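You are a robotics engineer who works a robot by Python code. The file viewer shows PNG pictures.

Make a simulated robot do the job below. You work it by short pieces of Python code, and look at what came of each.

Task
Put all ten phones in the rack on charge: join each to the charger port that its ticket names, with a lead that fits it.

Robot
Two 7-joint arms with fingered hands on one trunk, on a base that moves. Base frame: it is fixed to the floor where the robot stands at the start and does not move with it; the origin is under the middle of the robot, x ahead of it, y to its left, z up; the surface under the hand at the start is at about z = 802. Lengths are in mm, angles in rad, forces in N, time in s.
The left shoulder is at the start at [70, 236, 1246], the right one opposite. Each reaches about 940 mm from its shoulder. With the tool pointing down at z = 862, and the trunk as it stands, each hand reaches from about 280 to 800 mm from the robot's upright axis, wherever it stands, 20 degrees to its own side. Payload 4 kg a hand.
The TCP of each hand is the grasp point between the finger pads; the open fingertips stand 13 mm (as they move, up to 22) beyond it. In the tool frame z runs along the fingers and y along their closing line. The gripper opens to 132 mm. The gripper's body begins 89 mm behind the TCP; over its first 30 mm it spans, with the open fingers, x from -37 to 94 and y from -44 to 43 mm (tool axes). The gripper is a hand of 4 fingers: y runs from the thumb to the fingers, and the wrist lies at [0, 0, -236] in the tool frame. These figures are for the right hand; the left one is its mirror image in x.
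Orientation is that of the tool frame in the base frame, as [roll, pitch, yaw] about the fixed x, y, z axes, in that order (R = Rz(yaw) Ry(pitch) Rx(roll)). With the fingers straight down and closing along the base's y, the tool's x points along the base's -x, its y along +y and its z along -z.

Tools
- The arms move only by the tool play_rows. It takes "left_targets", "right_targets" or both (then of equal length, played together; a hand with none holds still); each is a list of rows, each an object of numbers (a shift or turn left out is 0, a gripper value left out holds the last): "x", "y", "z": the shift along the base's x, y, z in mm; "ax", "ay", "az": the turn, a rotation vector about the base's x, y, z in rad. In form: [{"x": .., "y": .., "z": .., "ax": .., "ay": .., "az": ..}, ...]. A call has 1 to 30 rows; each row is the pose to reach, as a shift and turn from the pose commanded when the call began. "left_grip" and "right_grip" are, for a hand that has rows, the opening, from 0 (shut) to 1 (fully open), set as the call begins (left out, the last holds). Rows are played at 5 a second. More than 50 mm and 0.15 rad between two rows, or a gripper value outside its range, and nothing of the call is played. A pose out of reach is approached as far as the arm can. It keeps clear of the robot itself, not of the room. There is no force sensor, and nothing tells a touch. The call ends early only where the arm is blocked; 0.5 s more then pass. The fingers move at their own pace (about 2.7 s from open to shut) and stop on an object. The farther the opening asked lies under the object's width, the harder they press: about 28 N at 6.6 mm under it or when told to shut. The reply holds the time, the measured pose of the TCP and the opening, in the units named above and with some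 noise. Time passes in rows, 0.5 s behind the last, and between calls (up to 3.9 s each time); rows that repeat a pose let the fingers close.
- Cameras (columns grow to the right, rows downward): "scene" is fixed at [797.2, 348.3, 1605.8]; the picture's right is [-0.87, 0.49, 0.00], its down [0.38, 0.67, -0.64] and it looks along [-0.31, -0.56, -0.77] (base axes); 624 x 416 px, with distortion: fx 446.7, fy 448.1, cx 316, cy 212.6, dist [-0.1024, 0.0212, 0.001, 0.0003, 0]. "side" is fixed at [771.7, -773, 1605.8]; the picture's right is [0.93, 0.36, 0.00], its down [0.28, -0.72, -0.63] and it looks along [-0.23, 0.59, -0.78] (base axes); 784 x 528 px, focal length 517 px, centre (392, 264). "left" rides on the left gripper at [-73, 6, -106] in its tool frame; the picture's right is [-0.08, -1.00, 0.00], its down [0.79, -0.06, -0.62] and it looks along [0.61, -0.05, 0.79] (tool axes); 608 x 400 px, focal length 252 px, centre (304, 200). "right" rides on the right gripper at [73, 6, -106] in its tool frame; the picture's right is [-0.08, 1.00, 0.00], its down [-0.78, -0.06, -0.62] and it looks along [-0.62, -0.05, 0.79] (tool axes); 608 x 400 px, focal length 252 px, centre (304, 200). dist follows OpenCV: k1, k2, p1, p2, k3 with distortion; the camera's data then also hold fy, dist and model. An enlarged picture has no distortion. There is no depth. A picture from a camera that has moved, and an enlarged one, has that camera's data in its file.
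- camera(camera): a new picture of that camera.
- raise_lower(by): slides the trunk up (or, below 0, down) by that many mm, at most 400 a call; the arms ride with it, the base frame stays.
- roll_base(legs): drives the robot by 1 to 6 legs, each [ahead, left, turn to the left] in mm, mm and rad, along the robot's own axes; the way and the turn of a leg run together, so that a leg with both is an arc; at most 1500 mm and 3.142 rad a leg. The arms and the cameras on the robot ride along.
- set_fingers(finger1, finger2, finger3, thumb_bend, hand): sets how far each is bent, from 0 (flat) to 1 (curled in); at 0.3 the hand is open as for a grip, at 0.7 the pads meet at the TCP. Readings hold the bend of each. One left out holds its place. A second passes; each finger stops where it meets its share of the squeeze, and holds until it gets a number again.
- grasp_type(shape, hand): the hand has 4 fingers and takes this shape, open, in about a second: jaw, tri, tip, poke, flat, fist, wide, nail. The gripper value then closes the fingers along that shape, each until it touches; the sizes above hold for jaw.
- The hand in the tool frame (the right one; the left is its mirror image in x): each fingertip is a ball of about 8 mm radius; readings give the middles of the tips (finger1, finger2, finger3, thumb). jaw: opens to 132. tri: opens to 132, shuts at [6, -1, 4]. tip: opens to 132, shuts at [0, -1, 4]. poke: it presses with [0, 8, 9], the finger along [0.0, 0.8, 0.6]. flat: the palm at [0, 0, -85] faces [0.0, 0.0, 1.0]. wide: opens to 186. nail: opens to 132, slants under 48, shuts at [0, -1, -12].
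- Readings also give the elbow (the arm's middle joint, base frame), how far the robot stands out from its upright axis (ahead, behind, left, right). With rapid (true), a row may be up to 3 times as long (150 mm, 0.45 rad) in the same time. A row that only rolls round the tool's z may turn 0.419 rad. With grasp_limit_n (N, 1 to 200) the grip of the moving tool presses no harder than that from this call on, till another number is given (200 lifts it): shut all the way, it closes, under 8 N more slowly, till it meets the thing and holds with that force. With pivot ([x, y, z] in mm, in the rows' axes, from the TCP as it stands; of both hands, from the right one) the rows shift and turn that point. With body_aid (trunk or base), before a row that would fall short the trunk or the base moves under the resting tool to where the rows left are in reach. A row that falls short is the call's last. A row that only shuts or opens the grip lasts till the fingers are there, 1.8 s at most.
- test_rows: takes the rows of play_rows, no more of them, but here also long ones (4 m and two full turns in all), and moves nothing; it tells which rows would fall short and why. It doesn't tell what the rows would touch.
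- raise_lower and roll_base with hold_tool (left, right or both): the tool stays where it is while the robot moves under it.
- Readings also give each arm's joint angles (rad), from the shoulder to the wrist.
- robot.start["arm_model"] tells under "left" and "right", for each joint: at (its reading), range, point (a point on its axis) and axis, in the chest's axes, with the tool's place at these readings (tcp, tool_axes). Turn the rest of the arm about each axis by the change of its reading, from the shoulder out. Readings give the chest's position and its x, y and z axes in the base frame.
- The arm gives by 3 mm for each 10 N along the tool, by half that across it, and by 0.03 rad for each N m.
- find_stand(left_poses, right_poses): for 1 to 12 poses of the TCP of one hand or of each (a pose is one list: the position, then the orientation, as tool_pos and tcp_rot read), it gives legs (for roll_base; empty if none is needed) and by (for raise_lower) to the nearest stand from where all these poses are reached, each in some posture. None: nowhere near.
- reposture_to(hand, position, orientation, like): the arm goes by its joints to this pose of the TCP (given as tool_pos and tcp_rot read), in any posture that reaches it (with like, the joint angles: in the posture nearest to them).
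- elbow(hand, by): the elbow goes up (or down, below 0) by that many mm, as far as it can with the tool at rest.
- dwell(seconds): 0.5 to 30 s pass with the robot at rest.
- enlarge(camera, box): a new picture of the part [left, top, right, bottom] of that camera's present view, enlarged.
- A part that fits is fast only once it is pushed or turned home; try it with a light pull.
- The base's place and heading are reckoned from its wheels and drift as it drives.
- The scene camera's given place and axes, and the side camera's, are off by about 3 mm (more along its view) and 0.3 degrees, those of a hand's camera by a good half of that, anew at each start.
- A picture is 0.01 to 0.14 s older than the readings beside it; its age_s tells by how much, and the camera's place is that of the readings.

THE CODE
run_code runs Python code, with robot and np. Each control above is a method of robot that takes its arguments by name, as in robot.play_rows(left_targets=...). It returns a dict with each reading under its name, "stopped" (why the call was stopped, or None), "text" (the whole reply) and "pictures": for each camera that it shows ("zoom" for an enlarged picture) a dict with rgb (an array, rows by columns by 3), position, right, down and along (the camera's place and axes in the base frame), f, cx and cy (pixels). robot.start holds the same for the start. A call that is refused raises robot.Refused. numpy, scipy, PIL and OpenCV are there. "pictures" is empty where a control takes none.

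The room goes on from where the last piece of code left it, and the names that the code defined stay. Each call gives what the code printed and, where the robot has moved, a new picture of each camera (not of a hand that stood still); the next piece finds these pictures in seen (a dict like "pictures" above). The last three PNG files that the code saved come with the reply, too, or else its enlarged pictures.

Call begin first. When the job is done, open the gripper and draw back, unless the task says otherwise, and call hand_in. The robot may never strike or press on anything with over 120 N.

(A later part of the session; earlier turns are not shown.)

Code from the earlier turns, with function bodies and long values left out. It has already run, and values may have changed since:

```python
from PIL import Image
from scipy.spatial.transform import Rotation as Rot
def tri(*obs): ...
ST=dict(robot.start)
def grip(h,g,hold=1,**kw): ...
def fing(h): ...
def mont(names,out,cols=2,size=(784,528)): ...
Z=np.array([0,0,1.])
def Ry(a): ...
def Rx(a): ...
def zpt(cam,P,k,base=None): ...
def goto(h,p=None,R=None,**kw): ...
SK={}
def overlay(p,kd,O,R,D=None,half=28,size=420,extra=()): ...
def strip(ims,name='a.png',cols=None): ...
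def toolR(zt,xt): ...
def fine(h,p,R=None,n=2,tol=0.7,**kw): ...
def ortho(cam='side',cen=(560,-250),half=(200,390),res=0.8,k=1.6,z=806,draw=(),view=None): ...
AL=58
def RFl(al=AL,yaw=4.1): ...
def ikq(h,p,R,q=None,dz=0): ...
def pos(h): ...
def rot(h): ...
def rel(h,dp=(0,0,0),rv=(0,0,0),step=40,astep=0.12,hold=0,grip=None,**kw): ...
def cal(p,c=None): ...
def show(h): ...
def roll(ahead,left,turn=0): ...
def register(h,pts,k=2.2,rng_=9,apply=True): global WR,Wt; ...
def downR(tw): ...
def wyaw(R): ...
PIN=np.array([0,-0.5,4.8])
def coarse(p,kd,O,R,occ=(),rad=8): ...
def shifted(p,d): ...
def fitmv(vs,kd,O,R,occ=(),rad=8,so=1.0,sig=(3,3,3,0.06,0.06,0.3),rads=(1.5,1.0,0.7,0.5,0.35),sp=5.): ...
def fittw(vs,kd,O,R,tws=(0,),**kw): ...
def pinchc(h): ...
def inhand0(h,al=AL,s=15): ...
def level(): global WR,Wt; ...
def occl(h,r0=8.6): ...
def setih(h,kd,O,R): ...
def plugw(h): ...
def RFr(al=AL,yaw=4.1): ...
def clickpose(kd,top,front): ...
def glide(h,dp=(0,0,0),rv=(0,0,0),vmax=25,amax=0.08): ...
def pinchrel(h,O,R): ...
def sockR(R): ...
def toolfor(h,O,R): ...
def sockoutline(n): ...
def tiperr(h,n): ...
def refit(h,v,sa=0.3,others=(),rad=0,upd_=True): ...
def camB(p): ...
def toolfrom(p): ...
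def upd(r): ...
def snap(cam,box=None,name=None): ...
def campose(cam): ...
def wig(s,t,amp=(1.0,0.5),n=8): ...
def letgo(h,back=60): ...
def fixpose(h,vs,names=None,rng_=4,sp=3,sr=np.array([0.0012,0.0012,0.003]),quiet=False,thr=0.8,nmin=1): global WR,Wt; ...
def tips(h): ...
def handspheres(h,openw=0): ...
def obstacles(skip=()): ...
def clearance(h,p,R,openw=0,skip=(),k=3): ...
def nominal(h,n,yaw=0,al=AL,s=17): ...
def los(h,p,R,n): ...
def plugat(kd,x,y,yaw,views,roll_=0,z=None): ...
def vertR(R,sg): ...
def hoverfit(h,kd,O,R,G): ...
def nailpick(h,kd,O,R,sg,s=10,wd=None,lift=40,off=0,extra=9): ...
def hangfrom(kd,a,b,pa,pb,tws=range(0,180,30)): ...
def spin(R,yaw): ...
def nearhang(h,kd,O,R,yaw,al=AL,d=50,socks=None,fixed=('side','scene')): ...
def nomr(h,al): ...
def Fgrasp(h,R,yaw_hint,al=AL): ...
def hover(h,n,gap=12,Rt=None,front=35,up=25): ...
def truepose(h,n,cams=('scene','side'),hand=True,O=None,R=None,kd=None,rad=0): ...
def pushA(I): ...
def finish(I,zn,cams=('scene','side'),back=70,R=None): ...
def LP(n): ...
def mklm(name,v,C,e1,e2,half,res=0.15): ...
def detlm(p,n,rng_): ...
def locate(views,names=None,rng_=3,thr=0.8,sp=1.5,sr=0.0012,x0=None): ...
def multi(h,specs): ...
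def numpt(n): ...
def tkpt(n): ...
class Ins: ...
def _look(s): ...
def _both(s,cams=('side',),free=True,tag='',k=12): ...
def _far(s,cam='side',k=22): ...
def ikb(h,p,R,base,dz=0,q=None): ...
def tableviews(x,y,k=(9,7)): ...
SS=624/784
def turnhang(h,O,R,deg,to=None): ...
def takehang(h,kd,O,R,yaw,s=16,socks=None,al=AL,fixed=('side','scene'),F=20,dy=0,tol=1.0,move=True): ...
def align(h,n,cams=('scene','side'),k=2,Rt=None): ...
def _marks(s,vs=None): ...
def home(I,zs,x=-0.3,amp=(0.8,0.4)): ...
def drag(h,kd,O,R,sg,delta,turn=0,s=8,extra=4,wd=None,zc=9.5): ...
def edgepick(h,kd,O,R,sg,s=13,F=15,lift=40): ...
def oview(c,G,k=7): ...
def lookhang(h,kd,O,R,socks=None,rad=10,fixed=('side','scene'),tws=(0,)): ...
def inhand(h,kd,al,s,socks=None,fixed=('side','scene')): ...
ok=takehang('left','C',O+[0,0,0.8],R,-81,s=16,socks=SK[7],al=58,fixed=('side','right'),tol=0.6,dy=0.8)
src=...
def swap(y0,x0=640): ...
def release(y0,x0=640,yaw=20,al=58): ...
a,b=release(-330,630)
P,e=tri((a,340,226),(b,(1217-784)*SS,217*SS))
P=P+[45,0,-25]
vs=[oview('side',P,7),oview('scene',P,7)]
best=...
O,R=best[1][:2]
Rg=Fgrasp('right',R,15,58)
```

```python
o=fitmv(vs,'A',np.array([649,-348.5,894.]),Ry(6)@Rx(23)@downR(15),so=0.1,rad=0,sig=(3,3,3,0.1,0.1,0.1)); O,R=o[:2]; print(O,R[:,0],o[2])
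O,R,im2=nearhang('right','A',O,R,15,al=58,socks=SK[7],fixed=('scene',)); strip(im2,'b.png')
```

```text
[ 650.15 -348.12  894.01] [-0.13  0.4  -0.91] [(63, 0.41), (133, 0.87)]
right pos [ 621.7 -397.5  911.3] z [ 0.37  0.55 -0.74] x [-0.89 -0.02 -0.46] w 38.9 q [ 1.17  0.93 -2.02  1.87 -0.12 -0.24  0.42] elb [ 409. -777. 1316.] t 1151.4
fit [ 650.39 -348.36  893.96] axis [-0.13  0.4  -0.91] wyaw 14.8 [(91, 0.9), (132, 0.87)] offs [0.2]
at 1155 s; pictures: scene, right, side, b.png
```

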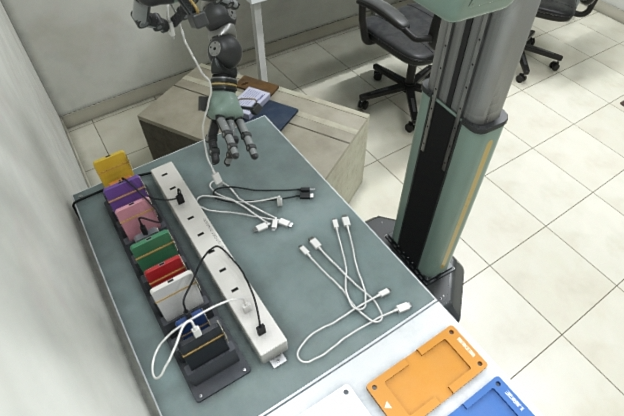

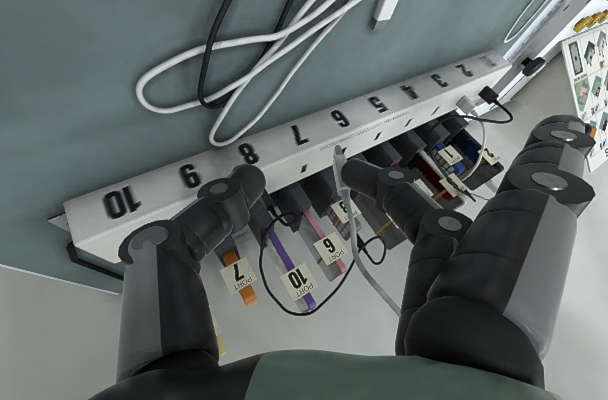

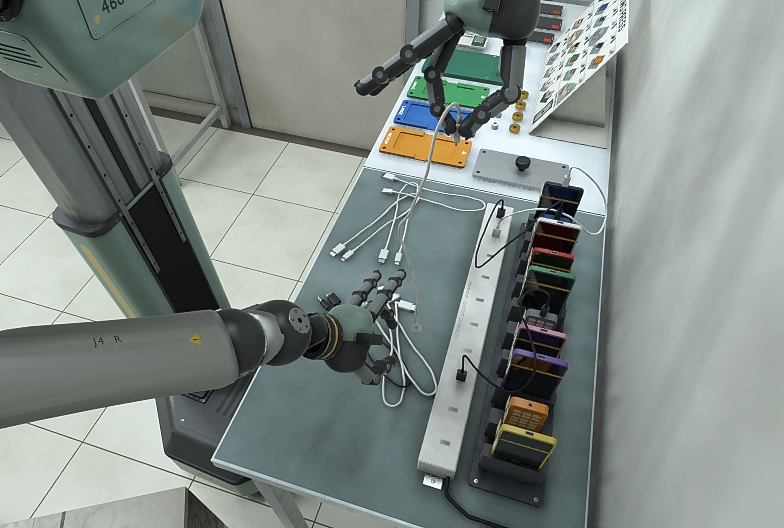

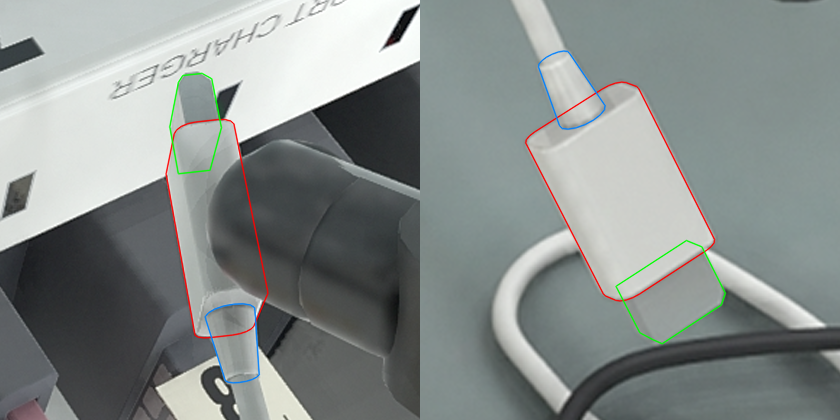

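```python
src='''
def nearhang(h,kd,O,R,yaw,al=AL,d=50,socks=None,fixed=('side','scene')):
    Rg=Fgrasp(h,R,yaw,al); G=O-16*R[:,0]; w=R[:,1]*np.sign(R[:,1]@Rg[:,2])
    r=goto(h,G-(d+20)*w-Rg@PIN+[0,0,5],Rg,step=25)
    if not r['ok']: return None
    fine(h,G-d*w-Rg@PIN,Rg); show(h); upd(robot.dwell(seconds=1))
    return lookhang(h,kd,O,R,socks=socks,fixed=fixed)
'''
open('fit9.py','a').write(src); exec(src)
Rg=Fgrasp('right',R,15,58); w=R[:,1]*np.sign(R[:,1]@Rg[:,2]); goto('right',O-16*R[:,0]-45*w-Rg@PIN,Rg,step=15)
ok=takehang('right','A',O,R,15,s=16,socks=SK[7],al=58,fixed=('scene','side'),dy=0.3); print(ok)
```

```text
fit [ 650.33 -348.66  893.7 ] axis [-0.13  0.39 -0.91] wyaw 14.7 [(118, 0.93), (103, 0.82), (63, 0.83)] offs [0.2, 0.2]
 pinch error [ 0.56 -0.2   0.24]
right fingers w 95.7 bend [0.06, 0.71, 0.01, 0.68] tips [[22.8, 97.5, -7.2], [0.3, 7.2, 4.7], [-23.1, 102.1, -11.0], [0.2, -10.8, 3.3]] t 1171.2
fit [ 647.81 -351.52  893.33] axis [-0.13  0.38 -0.92] wyaw 15.8 [(109, 0.92), (85, 0.81), (41, 0.63)] offs [0.2, 0.3]
 pinch at [-14.96  -3.18   1.47] in tool [10.61 -3.34 15.55] [ 0.53 -0.1   0.84] [0.03 0.99 0.1 ]
True
at 1174 s; pictures: scene, right, side, a.png
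```

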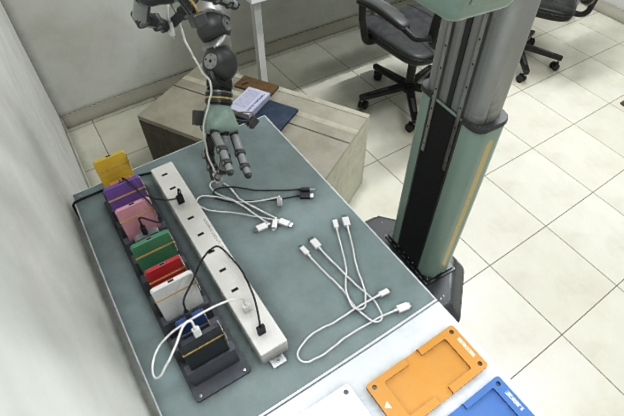

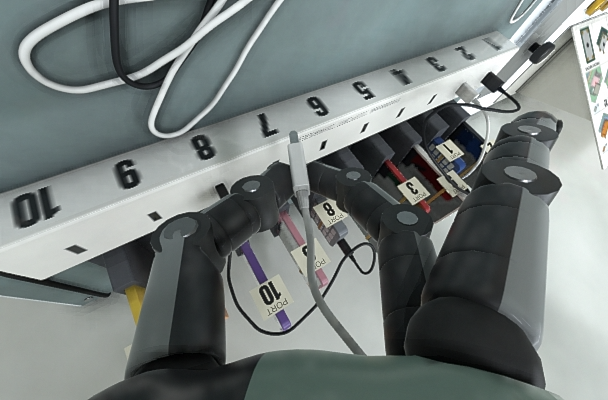

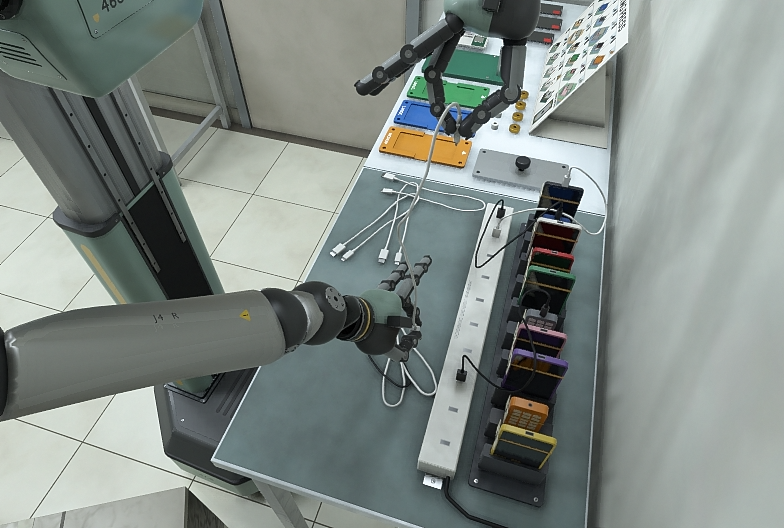

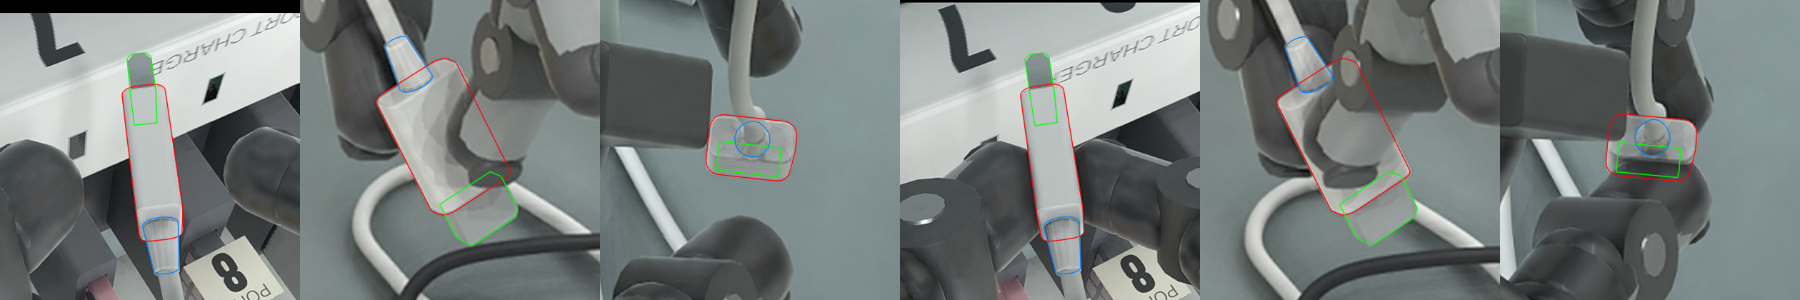

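```python
goto('left',[660,-150,1160],RFl(58,-30),step=25,astep=0.1)
goto('right',[660,-310,940],RFr(58,4.1),step=15,astep=0.08)
ok=hover('right',6)
if ok: I=align('right',6); I.close(); strip(I.first+I.ims[-2:])
```

```text
clear [(4.2, 'thumb', 'charger'), (6.6, 'f2', 'charger'), (18.1, 'f1', 'charger')]
right pos [ 732.8 -272.2  884.3] z [ 0.52  0.14 -0.84] x [-0.85 -0.03 -0.53] w 95.6 q [ 1.21  0.26 -1.92  1.41 -0.63 -0.69  0.86] elb [ 516. -579. 1288.] t 1189.4
fixpose [0.48 1.19 0.27] [ 0.5  0.  -0.1] 0.22 [6, 6, 4, 5, 7] 
marks ['n6', 'n7', 4, 5, 7]
tip [ 0.88  0.46 11.54] front [ 0.96  0.42 20.54] tilt [-0.5  0.2 -0.7] [(109, 0.89), (53, 0.57), (47, 0.72)]
start tip [ 1.14  0.51 12.  ] cmd [ 1.14  0.51 12.  ] tilt [-0.3  0.2 -0.7] slip [-0.4 -0.2  0. ] [-0.1 -0.  -0.2] [(97, 0.97)]
hover tip [-0.93 -0.26  3.89] cmd [-0.46 -0.13  3.75] tilt [ 1.2  0.3 -0.5] slip [0.4 0.3 0. ] [-0.2 -0.1 -1.4] [(112, 0.91)]
hover tip [-0.32 -0.36  2.92] cmd [-0.11 -0.12  3.11] tilt [ 1.7  0.2 -0.5] slip [-0. -0. -0.] [ 0.   0.  -0.5] [(117, 0.94)]
at 1203 s; pictures: scene, right, left, side, a.png
```

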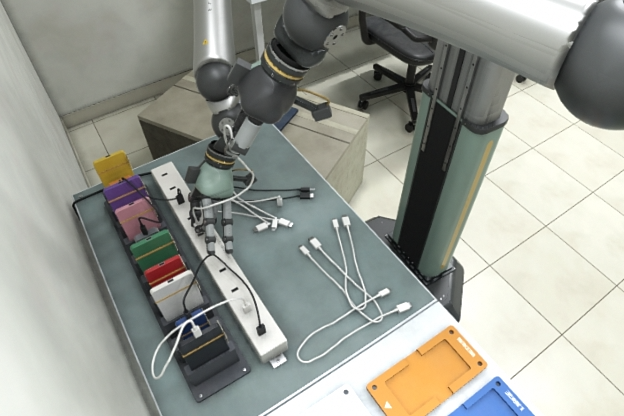

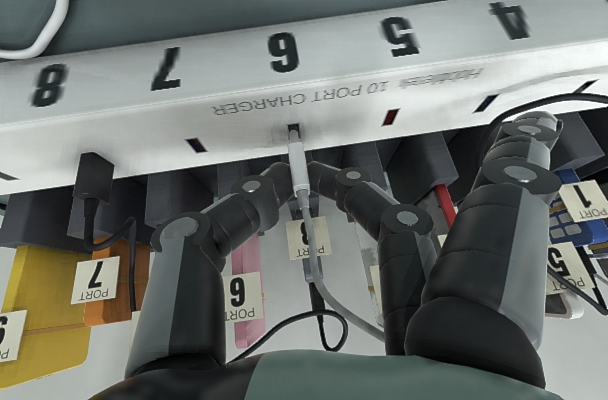

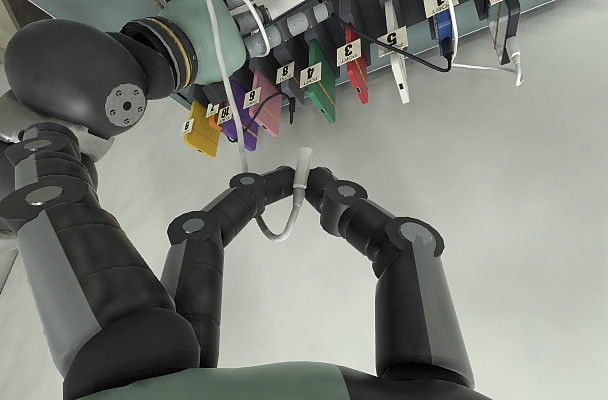

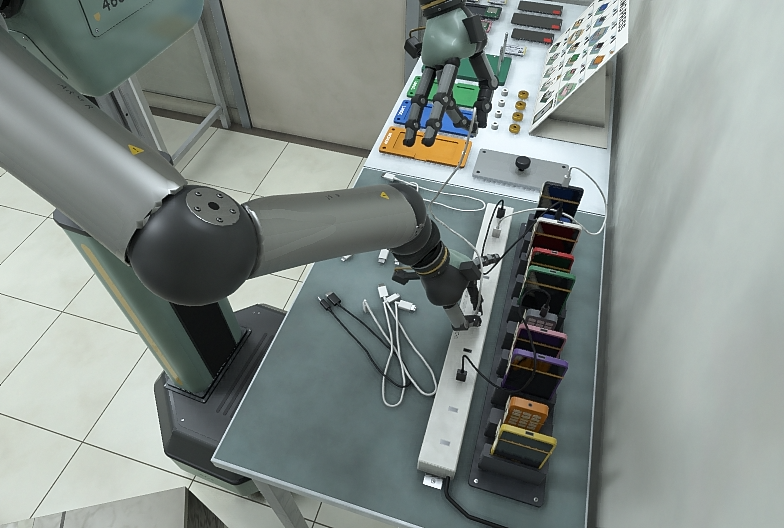

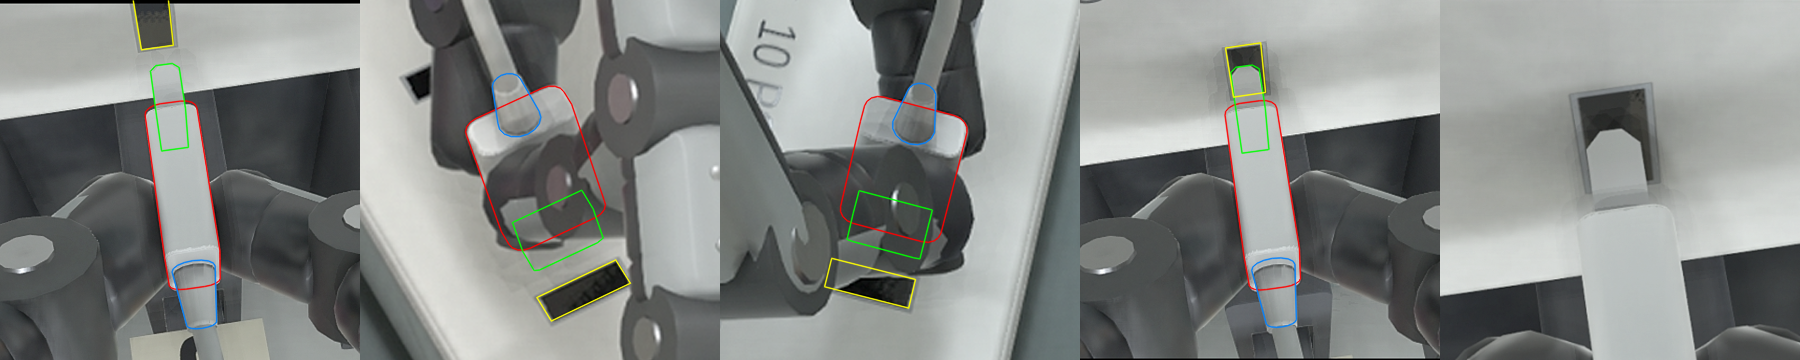

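```python
src='''
def enter(I,x=0.1,y=0.0,z1=-4,z2=-8,t1=-1.5):
    I.ims=[]
    I.wig([x,y,z1],amp=(0.6,0.4)); e=I.meas(False,'enter'); I.close()
    if e[2]<t1:
        I.wig([x-0.2,y,z2],amp=(0.8,0.4)); e=I.meas(False,'push'); I.close()
    I.pics(4); return e
'''
open('fit9.py','a').write(src); exec(src)
e=enter(I,x=0)
```

```text
enter tip [ 0.61  0.08 -1.79] cmd [ 0.  0. -4.] tilt [ 2.6  0.4 -0.9] slip [-0.8 -0.5  0.1] [ 0.4 -0.2 -0.8] [(112, 0.95)]
push tip [ 0.84  0.1  -3.4 ] cmd [-0.2  0.  -8. ] tilt [ 3.1 -0.1 -0.8] slip [-0.2 -0.2 -0.1] [-0.2  0.6 -0.4] [(111, 0.86)]
at 1216 s; pictures: scene, right, side, a.png
```

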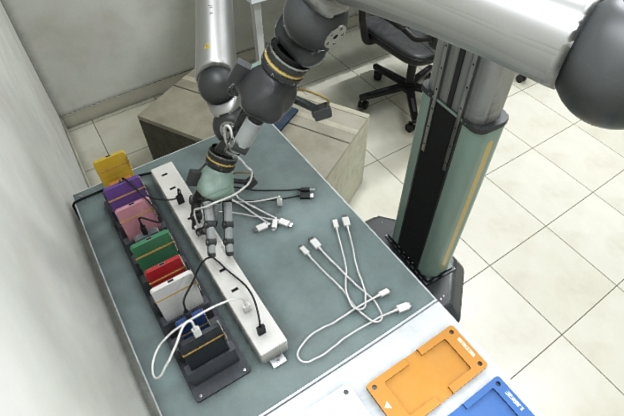

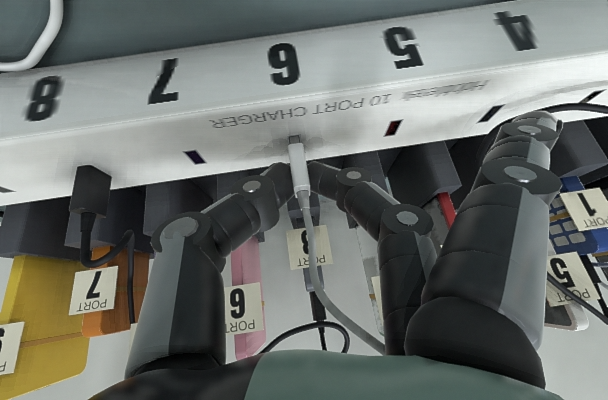

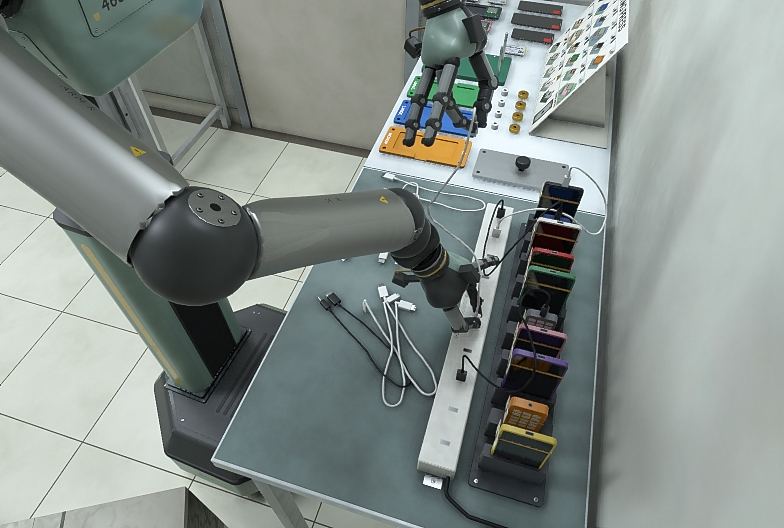

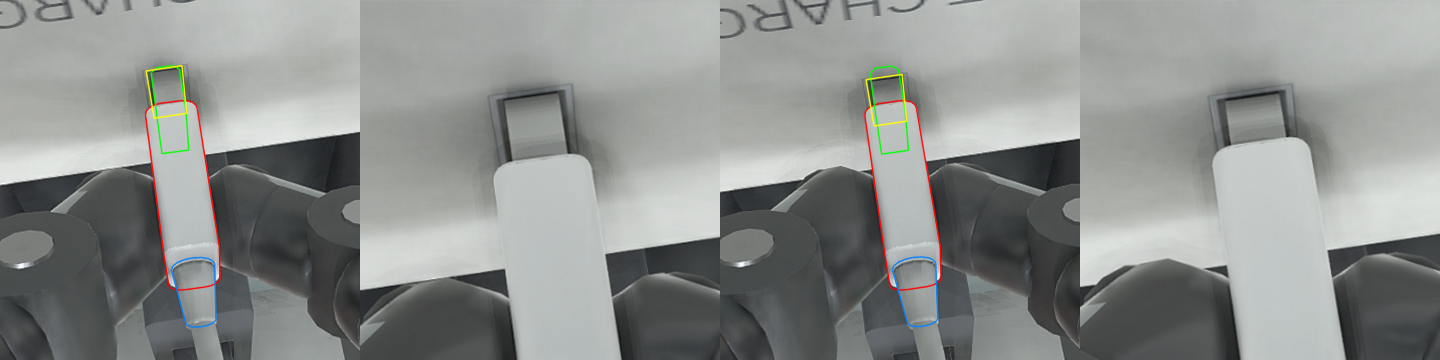

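```python
es=home(I,(-12,-15.5,-18),x=0.0)
if es[-1]<-8.0: O=finish(I,-10.3)
else: I.pics(4)
```

```text
push tip [ 2.16  0.17 -5.33] cmd [  0.   0. -12.] tilt [ 3.2 -1.7 -1.3] slip [-0.3 -0.2 -0.2] [ 0.4  1.5 -0.1] [(94, 0.86)]
push tip [ 2.23  0.05 -8.93] cmd [  0.    0.  -15.5] tilt [ 3.6 -1.3 -1.5] slip [0.  0.  0.1] [ 0.3 -0.5 -0.2] [(94, 0.79)]
push tip [ 2.48  0.08 -9.32] cmd [  0.   0. -18.] tilt [ 3.8 -1.1 -1.6] slip [-0.2 -0.2  0.1] [ 0.1 -0.  -0. ] [(92, 0.78)]
light pull: hand rose 0.9
right fingers w 108.3 bend [0.06, 0.62, 0.0, 0.61] tips [[22.8, 97.5, -7.2], [-0.3, 21.1, 5.1], [-23.5, 104.5, -14.2], [0.0, -23.9, 2.8]] t 1240.5
tip [-0.14  0.3  -9.75] front [ 0.02  0.05 -0.75] tilt [-1.   1.6 -1.3] [(116, 0.75), (110, 0.55), (98, 0.64)]
at 1245 s; pictures: scene, right, side, a.png
```

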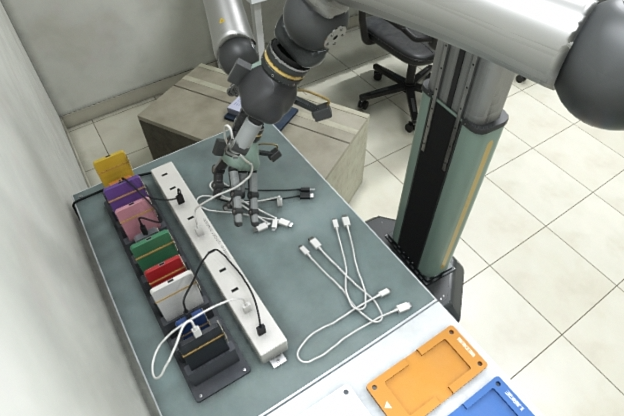

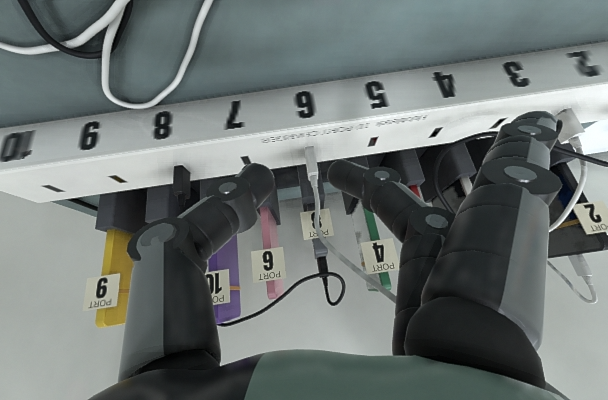

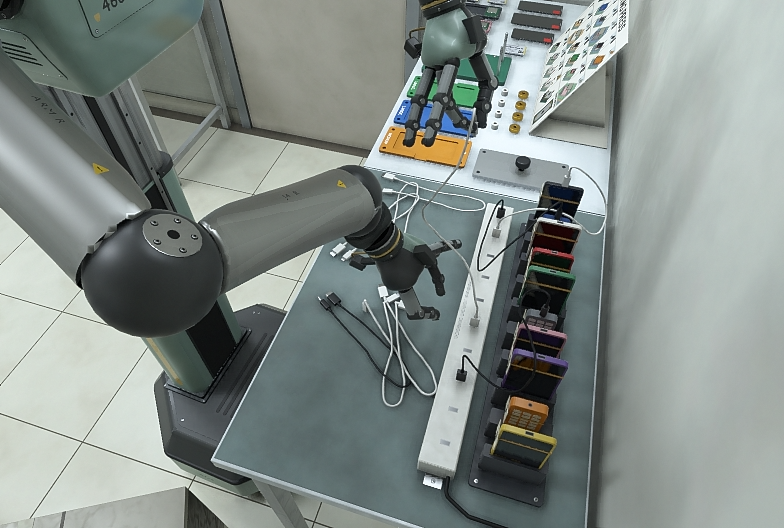

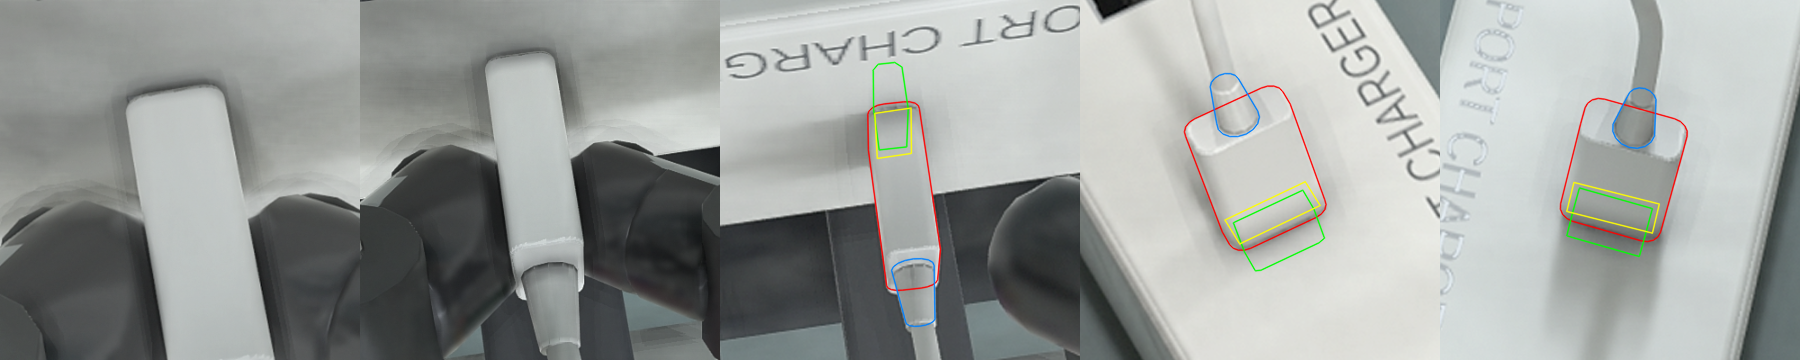

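```python
rel('right',(-30,-40,50),step=25); goto('right',[590,-600,1050],RFr(AL,30),step=35)
goto('left',[740,-280,1090],RFl(56,4.1),step=22,astep=0.1)
ok=hover('left','pink')
if ok: I=align('left','pink',cams=('scene',)); I.close(); strip(I.first+I.ims[-2:])
```

```text
clear [(23.0, 'f1', 'purple_tk'), (23.5, 'f2', 'purple'), (27.8, 'f1', 'purple')]
left pos [ 837.5 -316.7  994.7] z [ 0.57 -0.09 -0.82] x [0.82 0.04 0.57] w 98.5 q [ 1.48  0.04 -2.    1.16 -0.78 -0.44  1.11] elb [ 545.  -59. 1380.] t 1263.5
fixpose [-0.44 -1.05 -0.62] [-0.   0.  -0.1] 0.06 ['pink', 'pink'] 
marks ['t']
tip [-0.02 -0.1  11.78] front [-0.11 -0.16 18.27] tilt [0.8 0.4 0.3] [(76, 0.88), (28, 0.64)]
start tip [ 0.07 -0.09 11.9 ] cmd [ 0.07 -0.09 11.9 ] tilt [0.7 0.4 0.4] slip [-0.1  0.1  0. ] [-0.  -0.  -0.1] [(62, 0.92)]
hover tip [0.26 1.06 2.77] cmd [0.13 0.53 3.18] tilt [0.7 0.4 0.2] slip [ 0.1 -0.1  0. ] [ 0.1 -0.  -0.1] [(72, 0.9)]
hover tip [-0.57  0.57  3.39] cmd [-0.19  0.19  3.26] tilt [0.6 0.4 0.4] slip [ 0.1 -0.  -0. ] [-0.2 -0.  -0. ] [(72, 0.85)]
at 1274 s; pictures: scene, right, left, side, a.png
```

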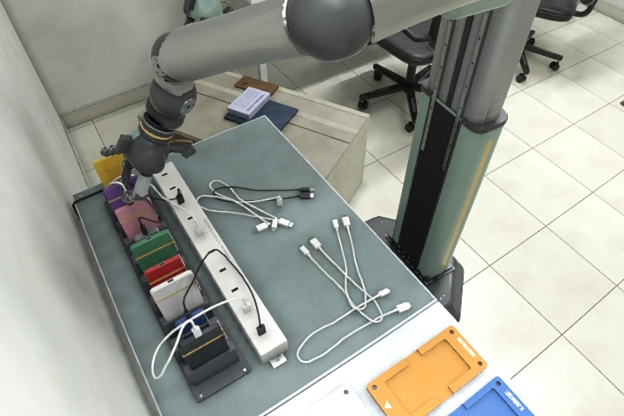

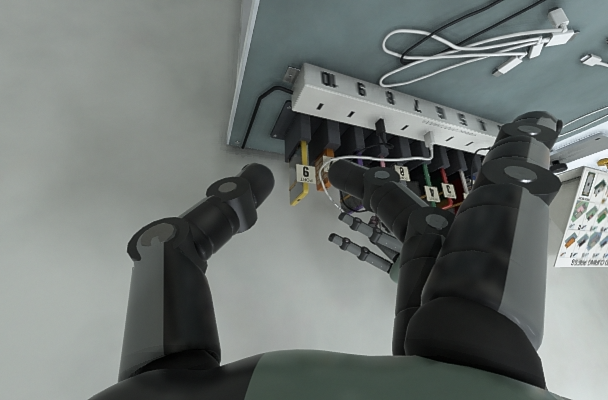

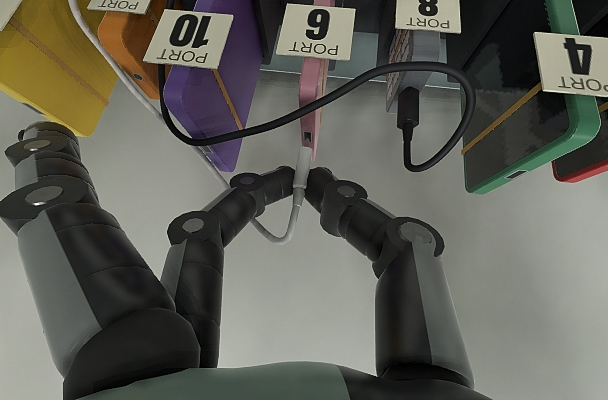

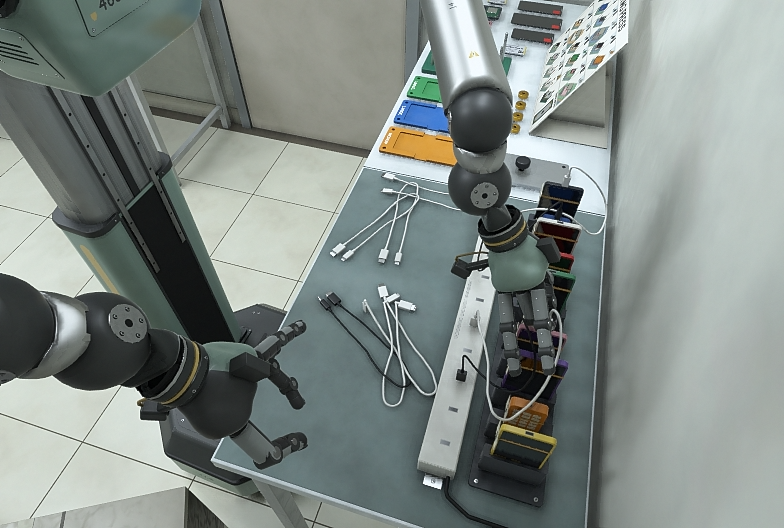

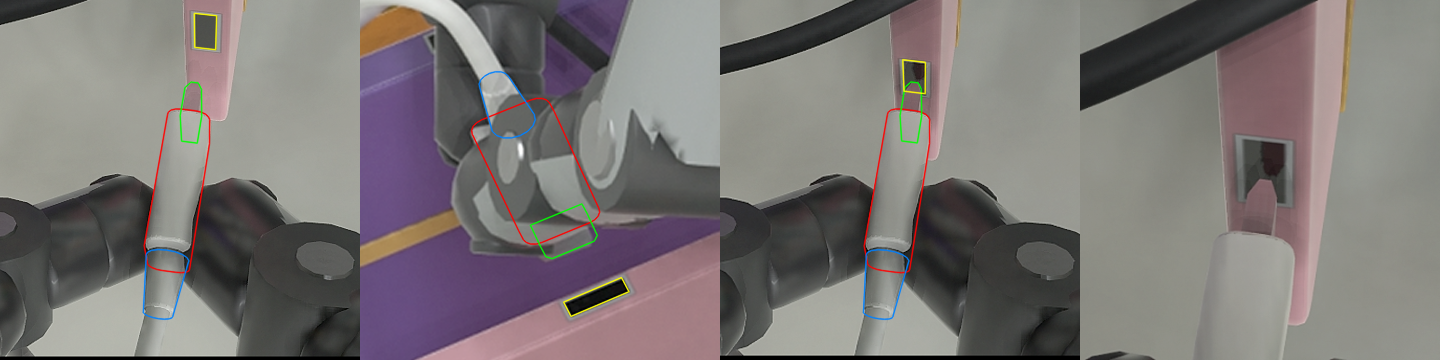

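```python
I.ims=[]
I.to([-0.2,0,0.8]); I.meas(False,'low'); I.close(8)
I.wig([-0.3,0,-3],amp=(0.6,0.3)); e=I.meas(False,'enter'); I.close(8); I.far('scene',14); I.pics(5)
```

```text
low tip [-0.46  0.15  0.83] cmd [-0.2  0.   0.8] tilt [0.5 0.4 0.8] slip [-0.1  0.1  0. ] [-0.3  0.  -0. ] [(71, 0.89)]
enter tip [-1.48  0.29 -0.44] cmd [-0.3  0.  -3. ] tilt [0.8 0.6 0.9] slip [-0.3  0.2  0. ] [-0.2  0.2  0.1] [(69, 0.86)]
at 1286 s; pictures: scene, left, side, a.png
```

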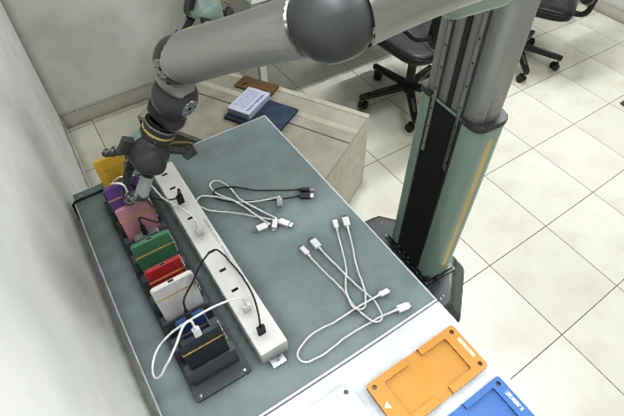

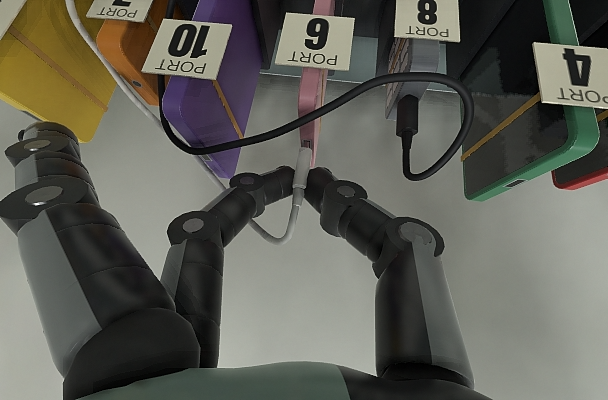

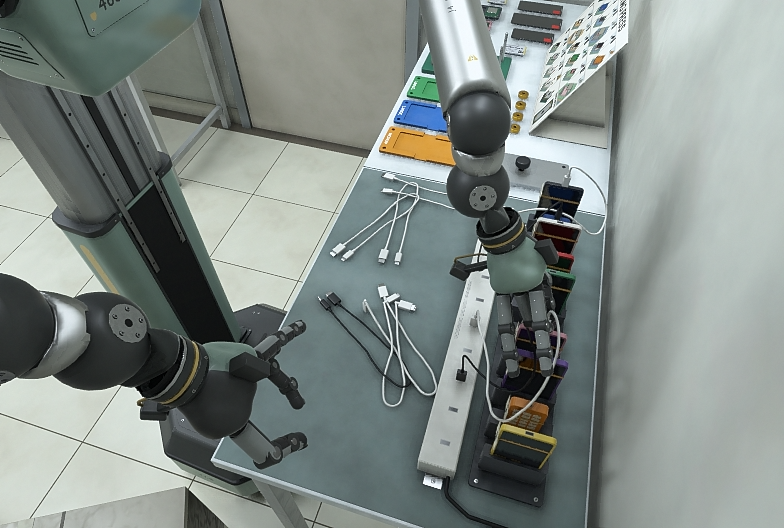

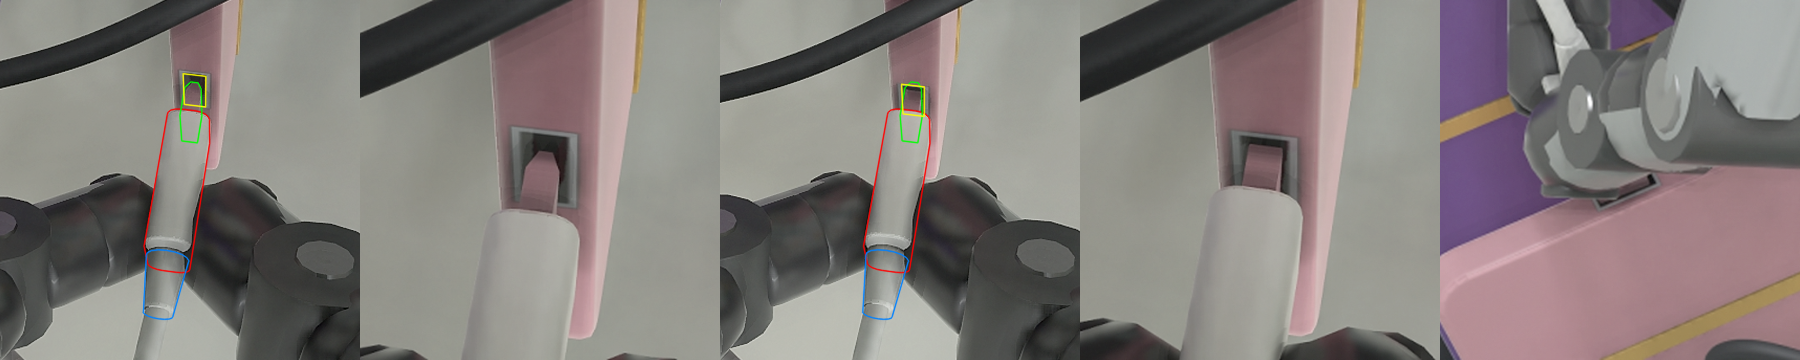

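```python
I.ims=[]
for z in(-6,-9,-12):
    I.wig([-0.6,0,z],amp=(0.7,0.3)); e=I.meas(False,'push'); I.close(8)
    if z==-6 and e[2]>-1.2: break
strip(I.ims[1::2]+I.ims[-2:-1])
```

```text
push tip [-1.51  0.27 -1.99] cmd [-0.6  0.  -6. ] tilt [0.8 1.  0.8] slip [-0.2  0.1 -0. ] [ 0.2  0.5 -0.1] [(68, 0.76)]
push tip [-1.02  0.34 -5.19] cmd [-0.6  0.  -9. ] tilt [0.9 1.  1.3] slip [-0.1  0.   0.1] [-0.4  0.   0.1] [(66, 0.77)]
push tip [-0.21  0.19 -7.39] cmd [ -0.6   0.  -12. ] tilt [1.3 0.5 1.4] slip [ 0.7 -0.4  0.1] [-0.1 -0.4  0.4] [(70, 0.79)]
at 1303 s; pictures: scene, left, side, a.png
```

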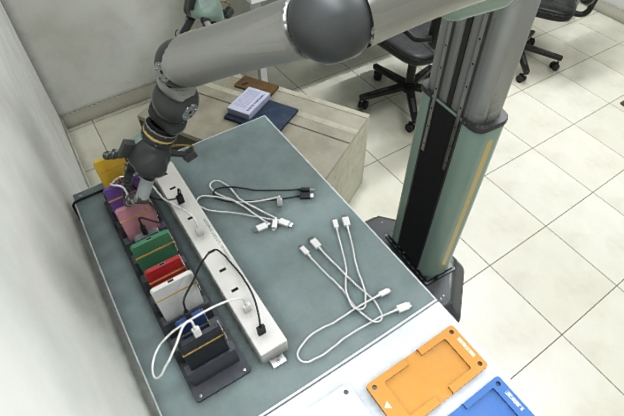

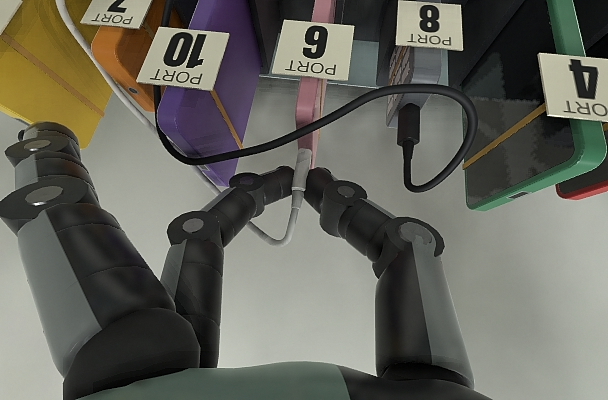

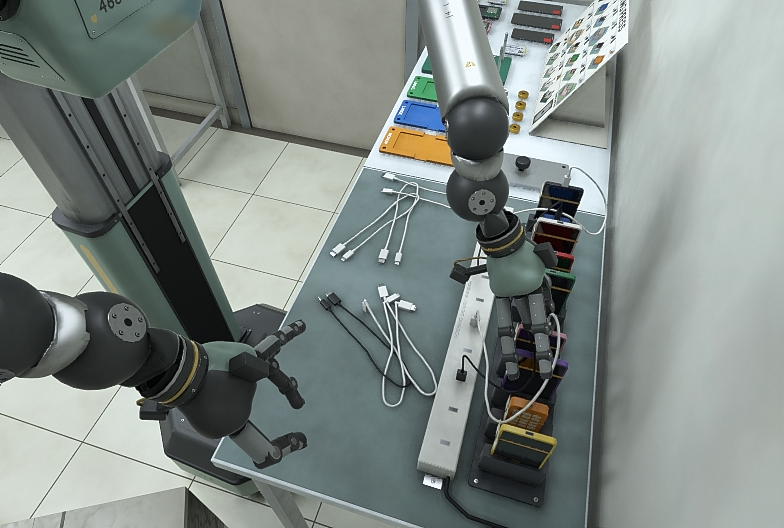

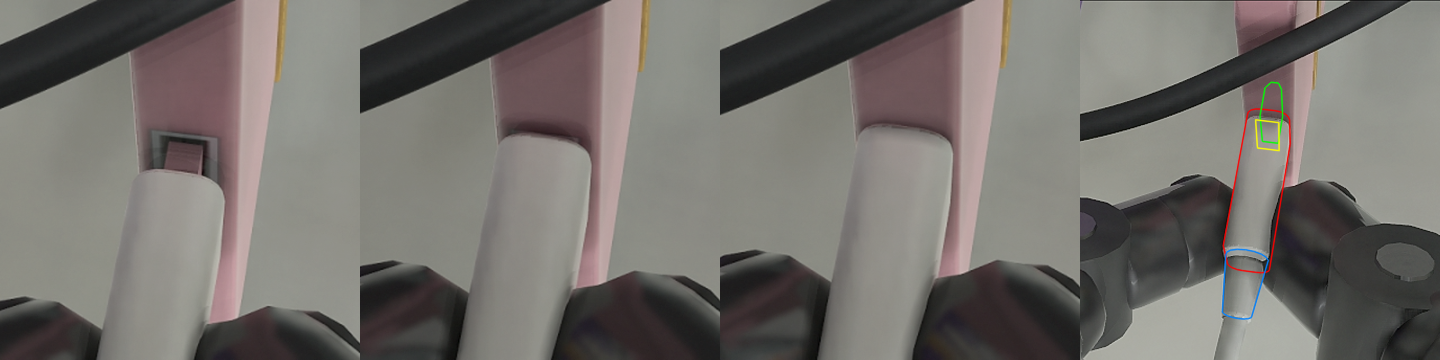

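```python
I.wig([-0.7,0,-14.5],amp=(0.4,0.2)); e=I.meas(False,'push'); I.close(8)
O=finish(I,-8.0)
```

```text
push tip [ 0.05  0.18 -7.57] cmd [ -0.7   0.  -14.5] tilt [1.6 0.5 1.6] slip [-0.3  0.1  0.1] [-0.1  0.1  0.1] [(70, 0.76)]
light pull: hand rose 2.6
left fingers w 116.1 bend [0.0, 0.62, 0.0, 0.61] tips [[-23.6, 103.4, -12.8], [-0.1, 21.6, 5.1], [23.8, 103.9, -13.8], [0.2, -24.9, 2.5]] t 1318.0
tip [-0.    0.07 -6.94] front [-0.02  0.01 -0.44] tilt [0.1 0.6 1.9] [(98, 0.84), (94, 0.74), (82, 0.56)]
at 1323 s; pictures: scene, left, side, a.png
```

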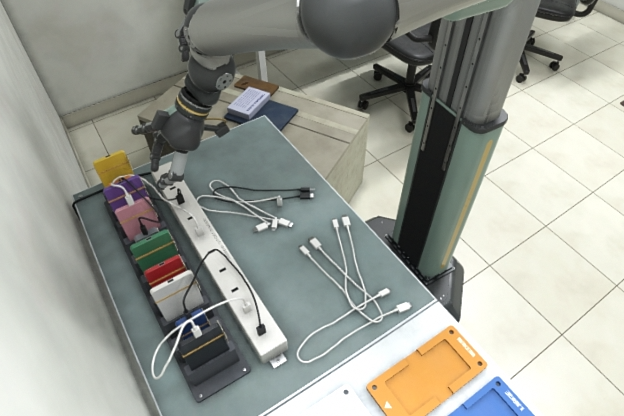

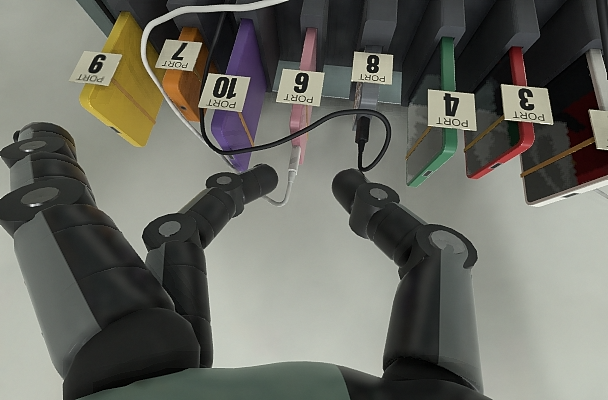

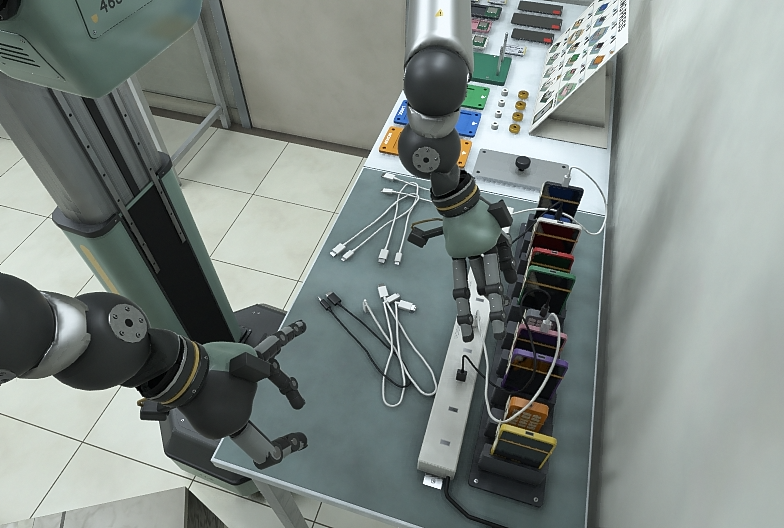

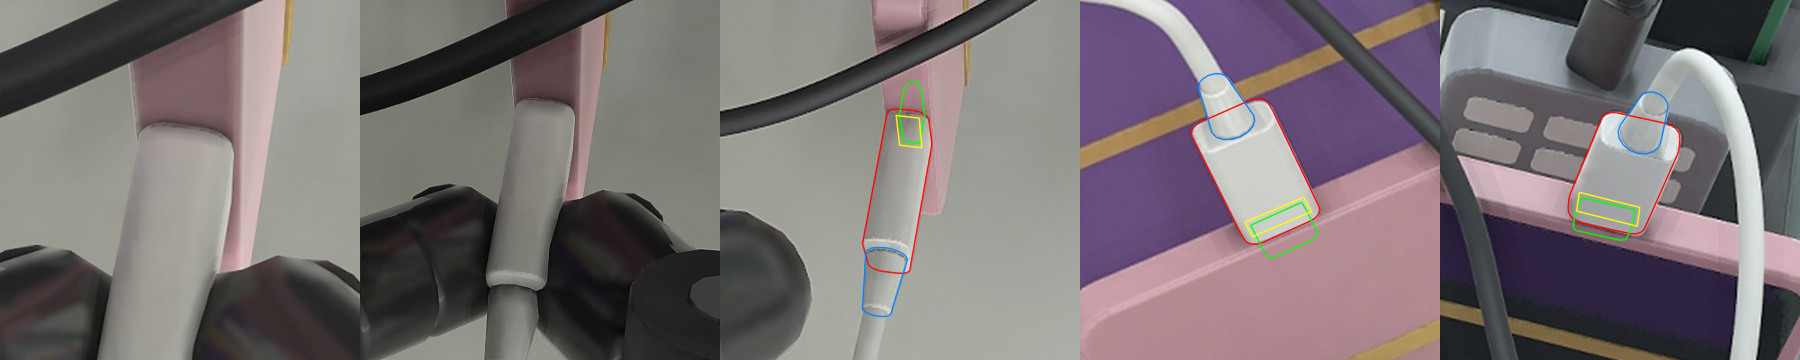

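```python
rel('left',(-30,20,60),step=25); goto('left',[600,20,1140],RFl(58,-25),step=35); goto('right',[610,-680,1130],step=30)
om,pv=ortho('side',cen=(550,-330),half=(160,190),res=0.4,k=2.6)
Image.fromarray(om).save('b.png'); c=cal(zpt('side',SK['purple']-[30,20,0],3.5)); d=cal(zpt('scene',SK['purple']-[30,20,0],5)); mont([c,d],'a.png')
```

```text
at 1336 s; pictures: scene, right, left, side, b.png, a.png
```

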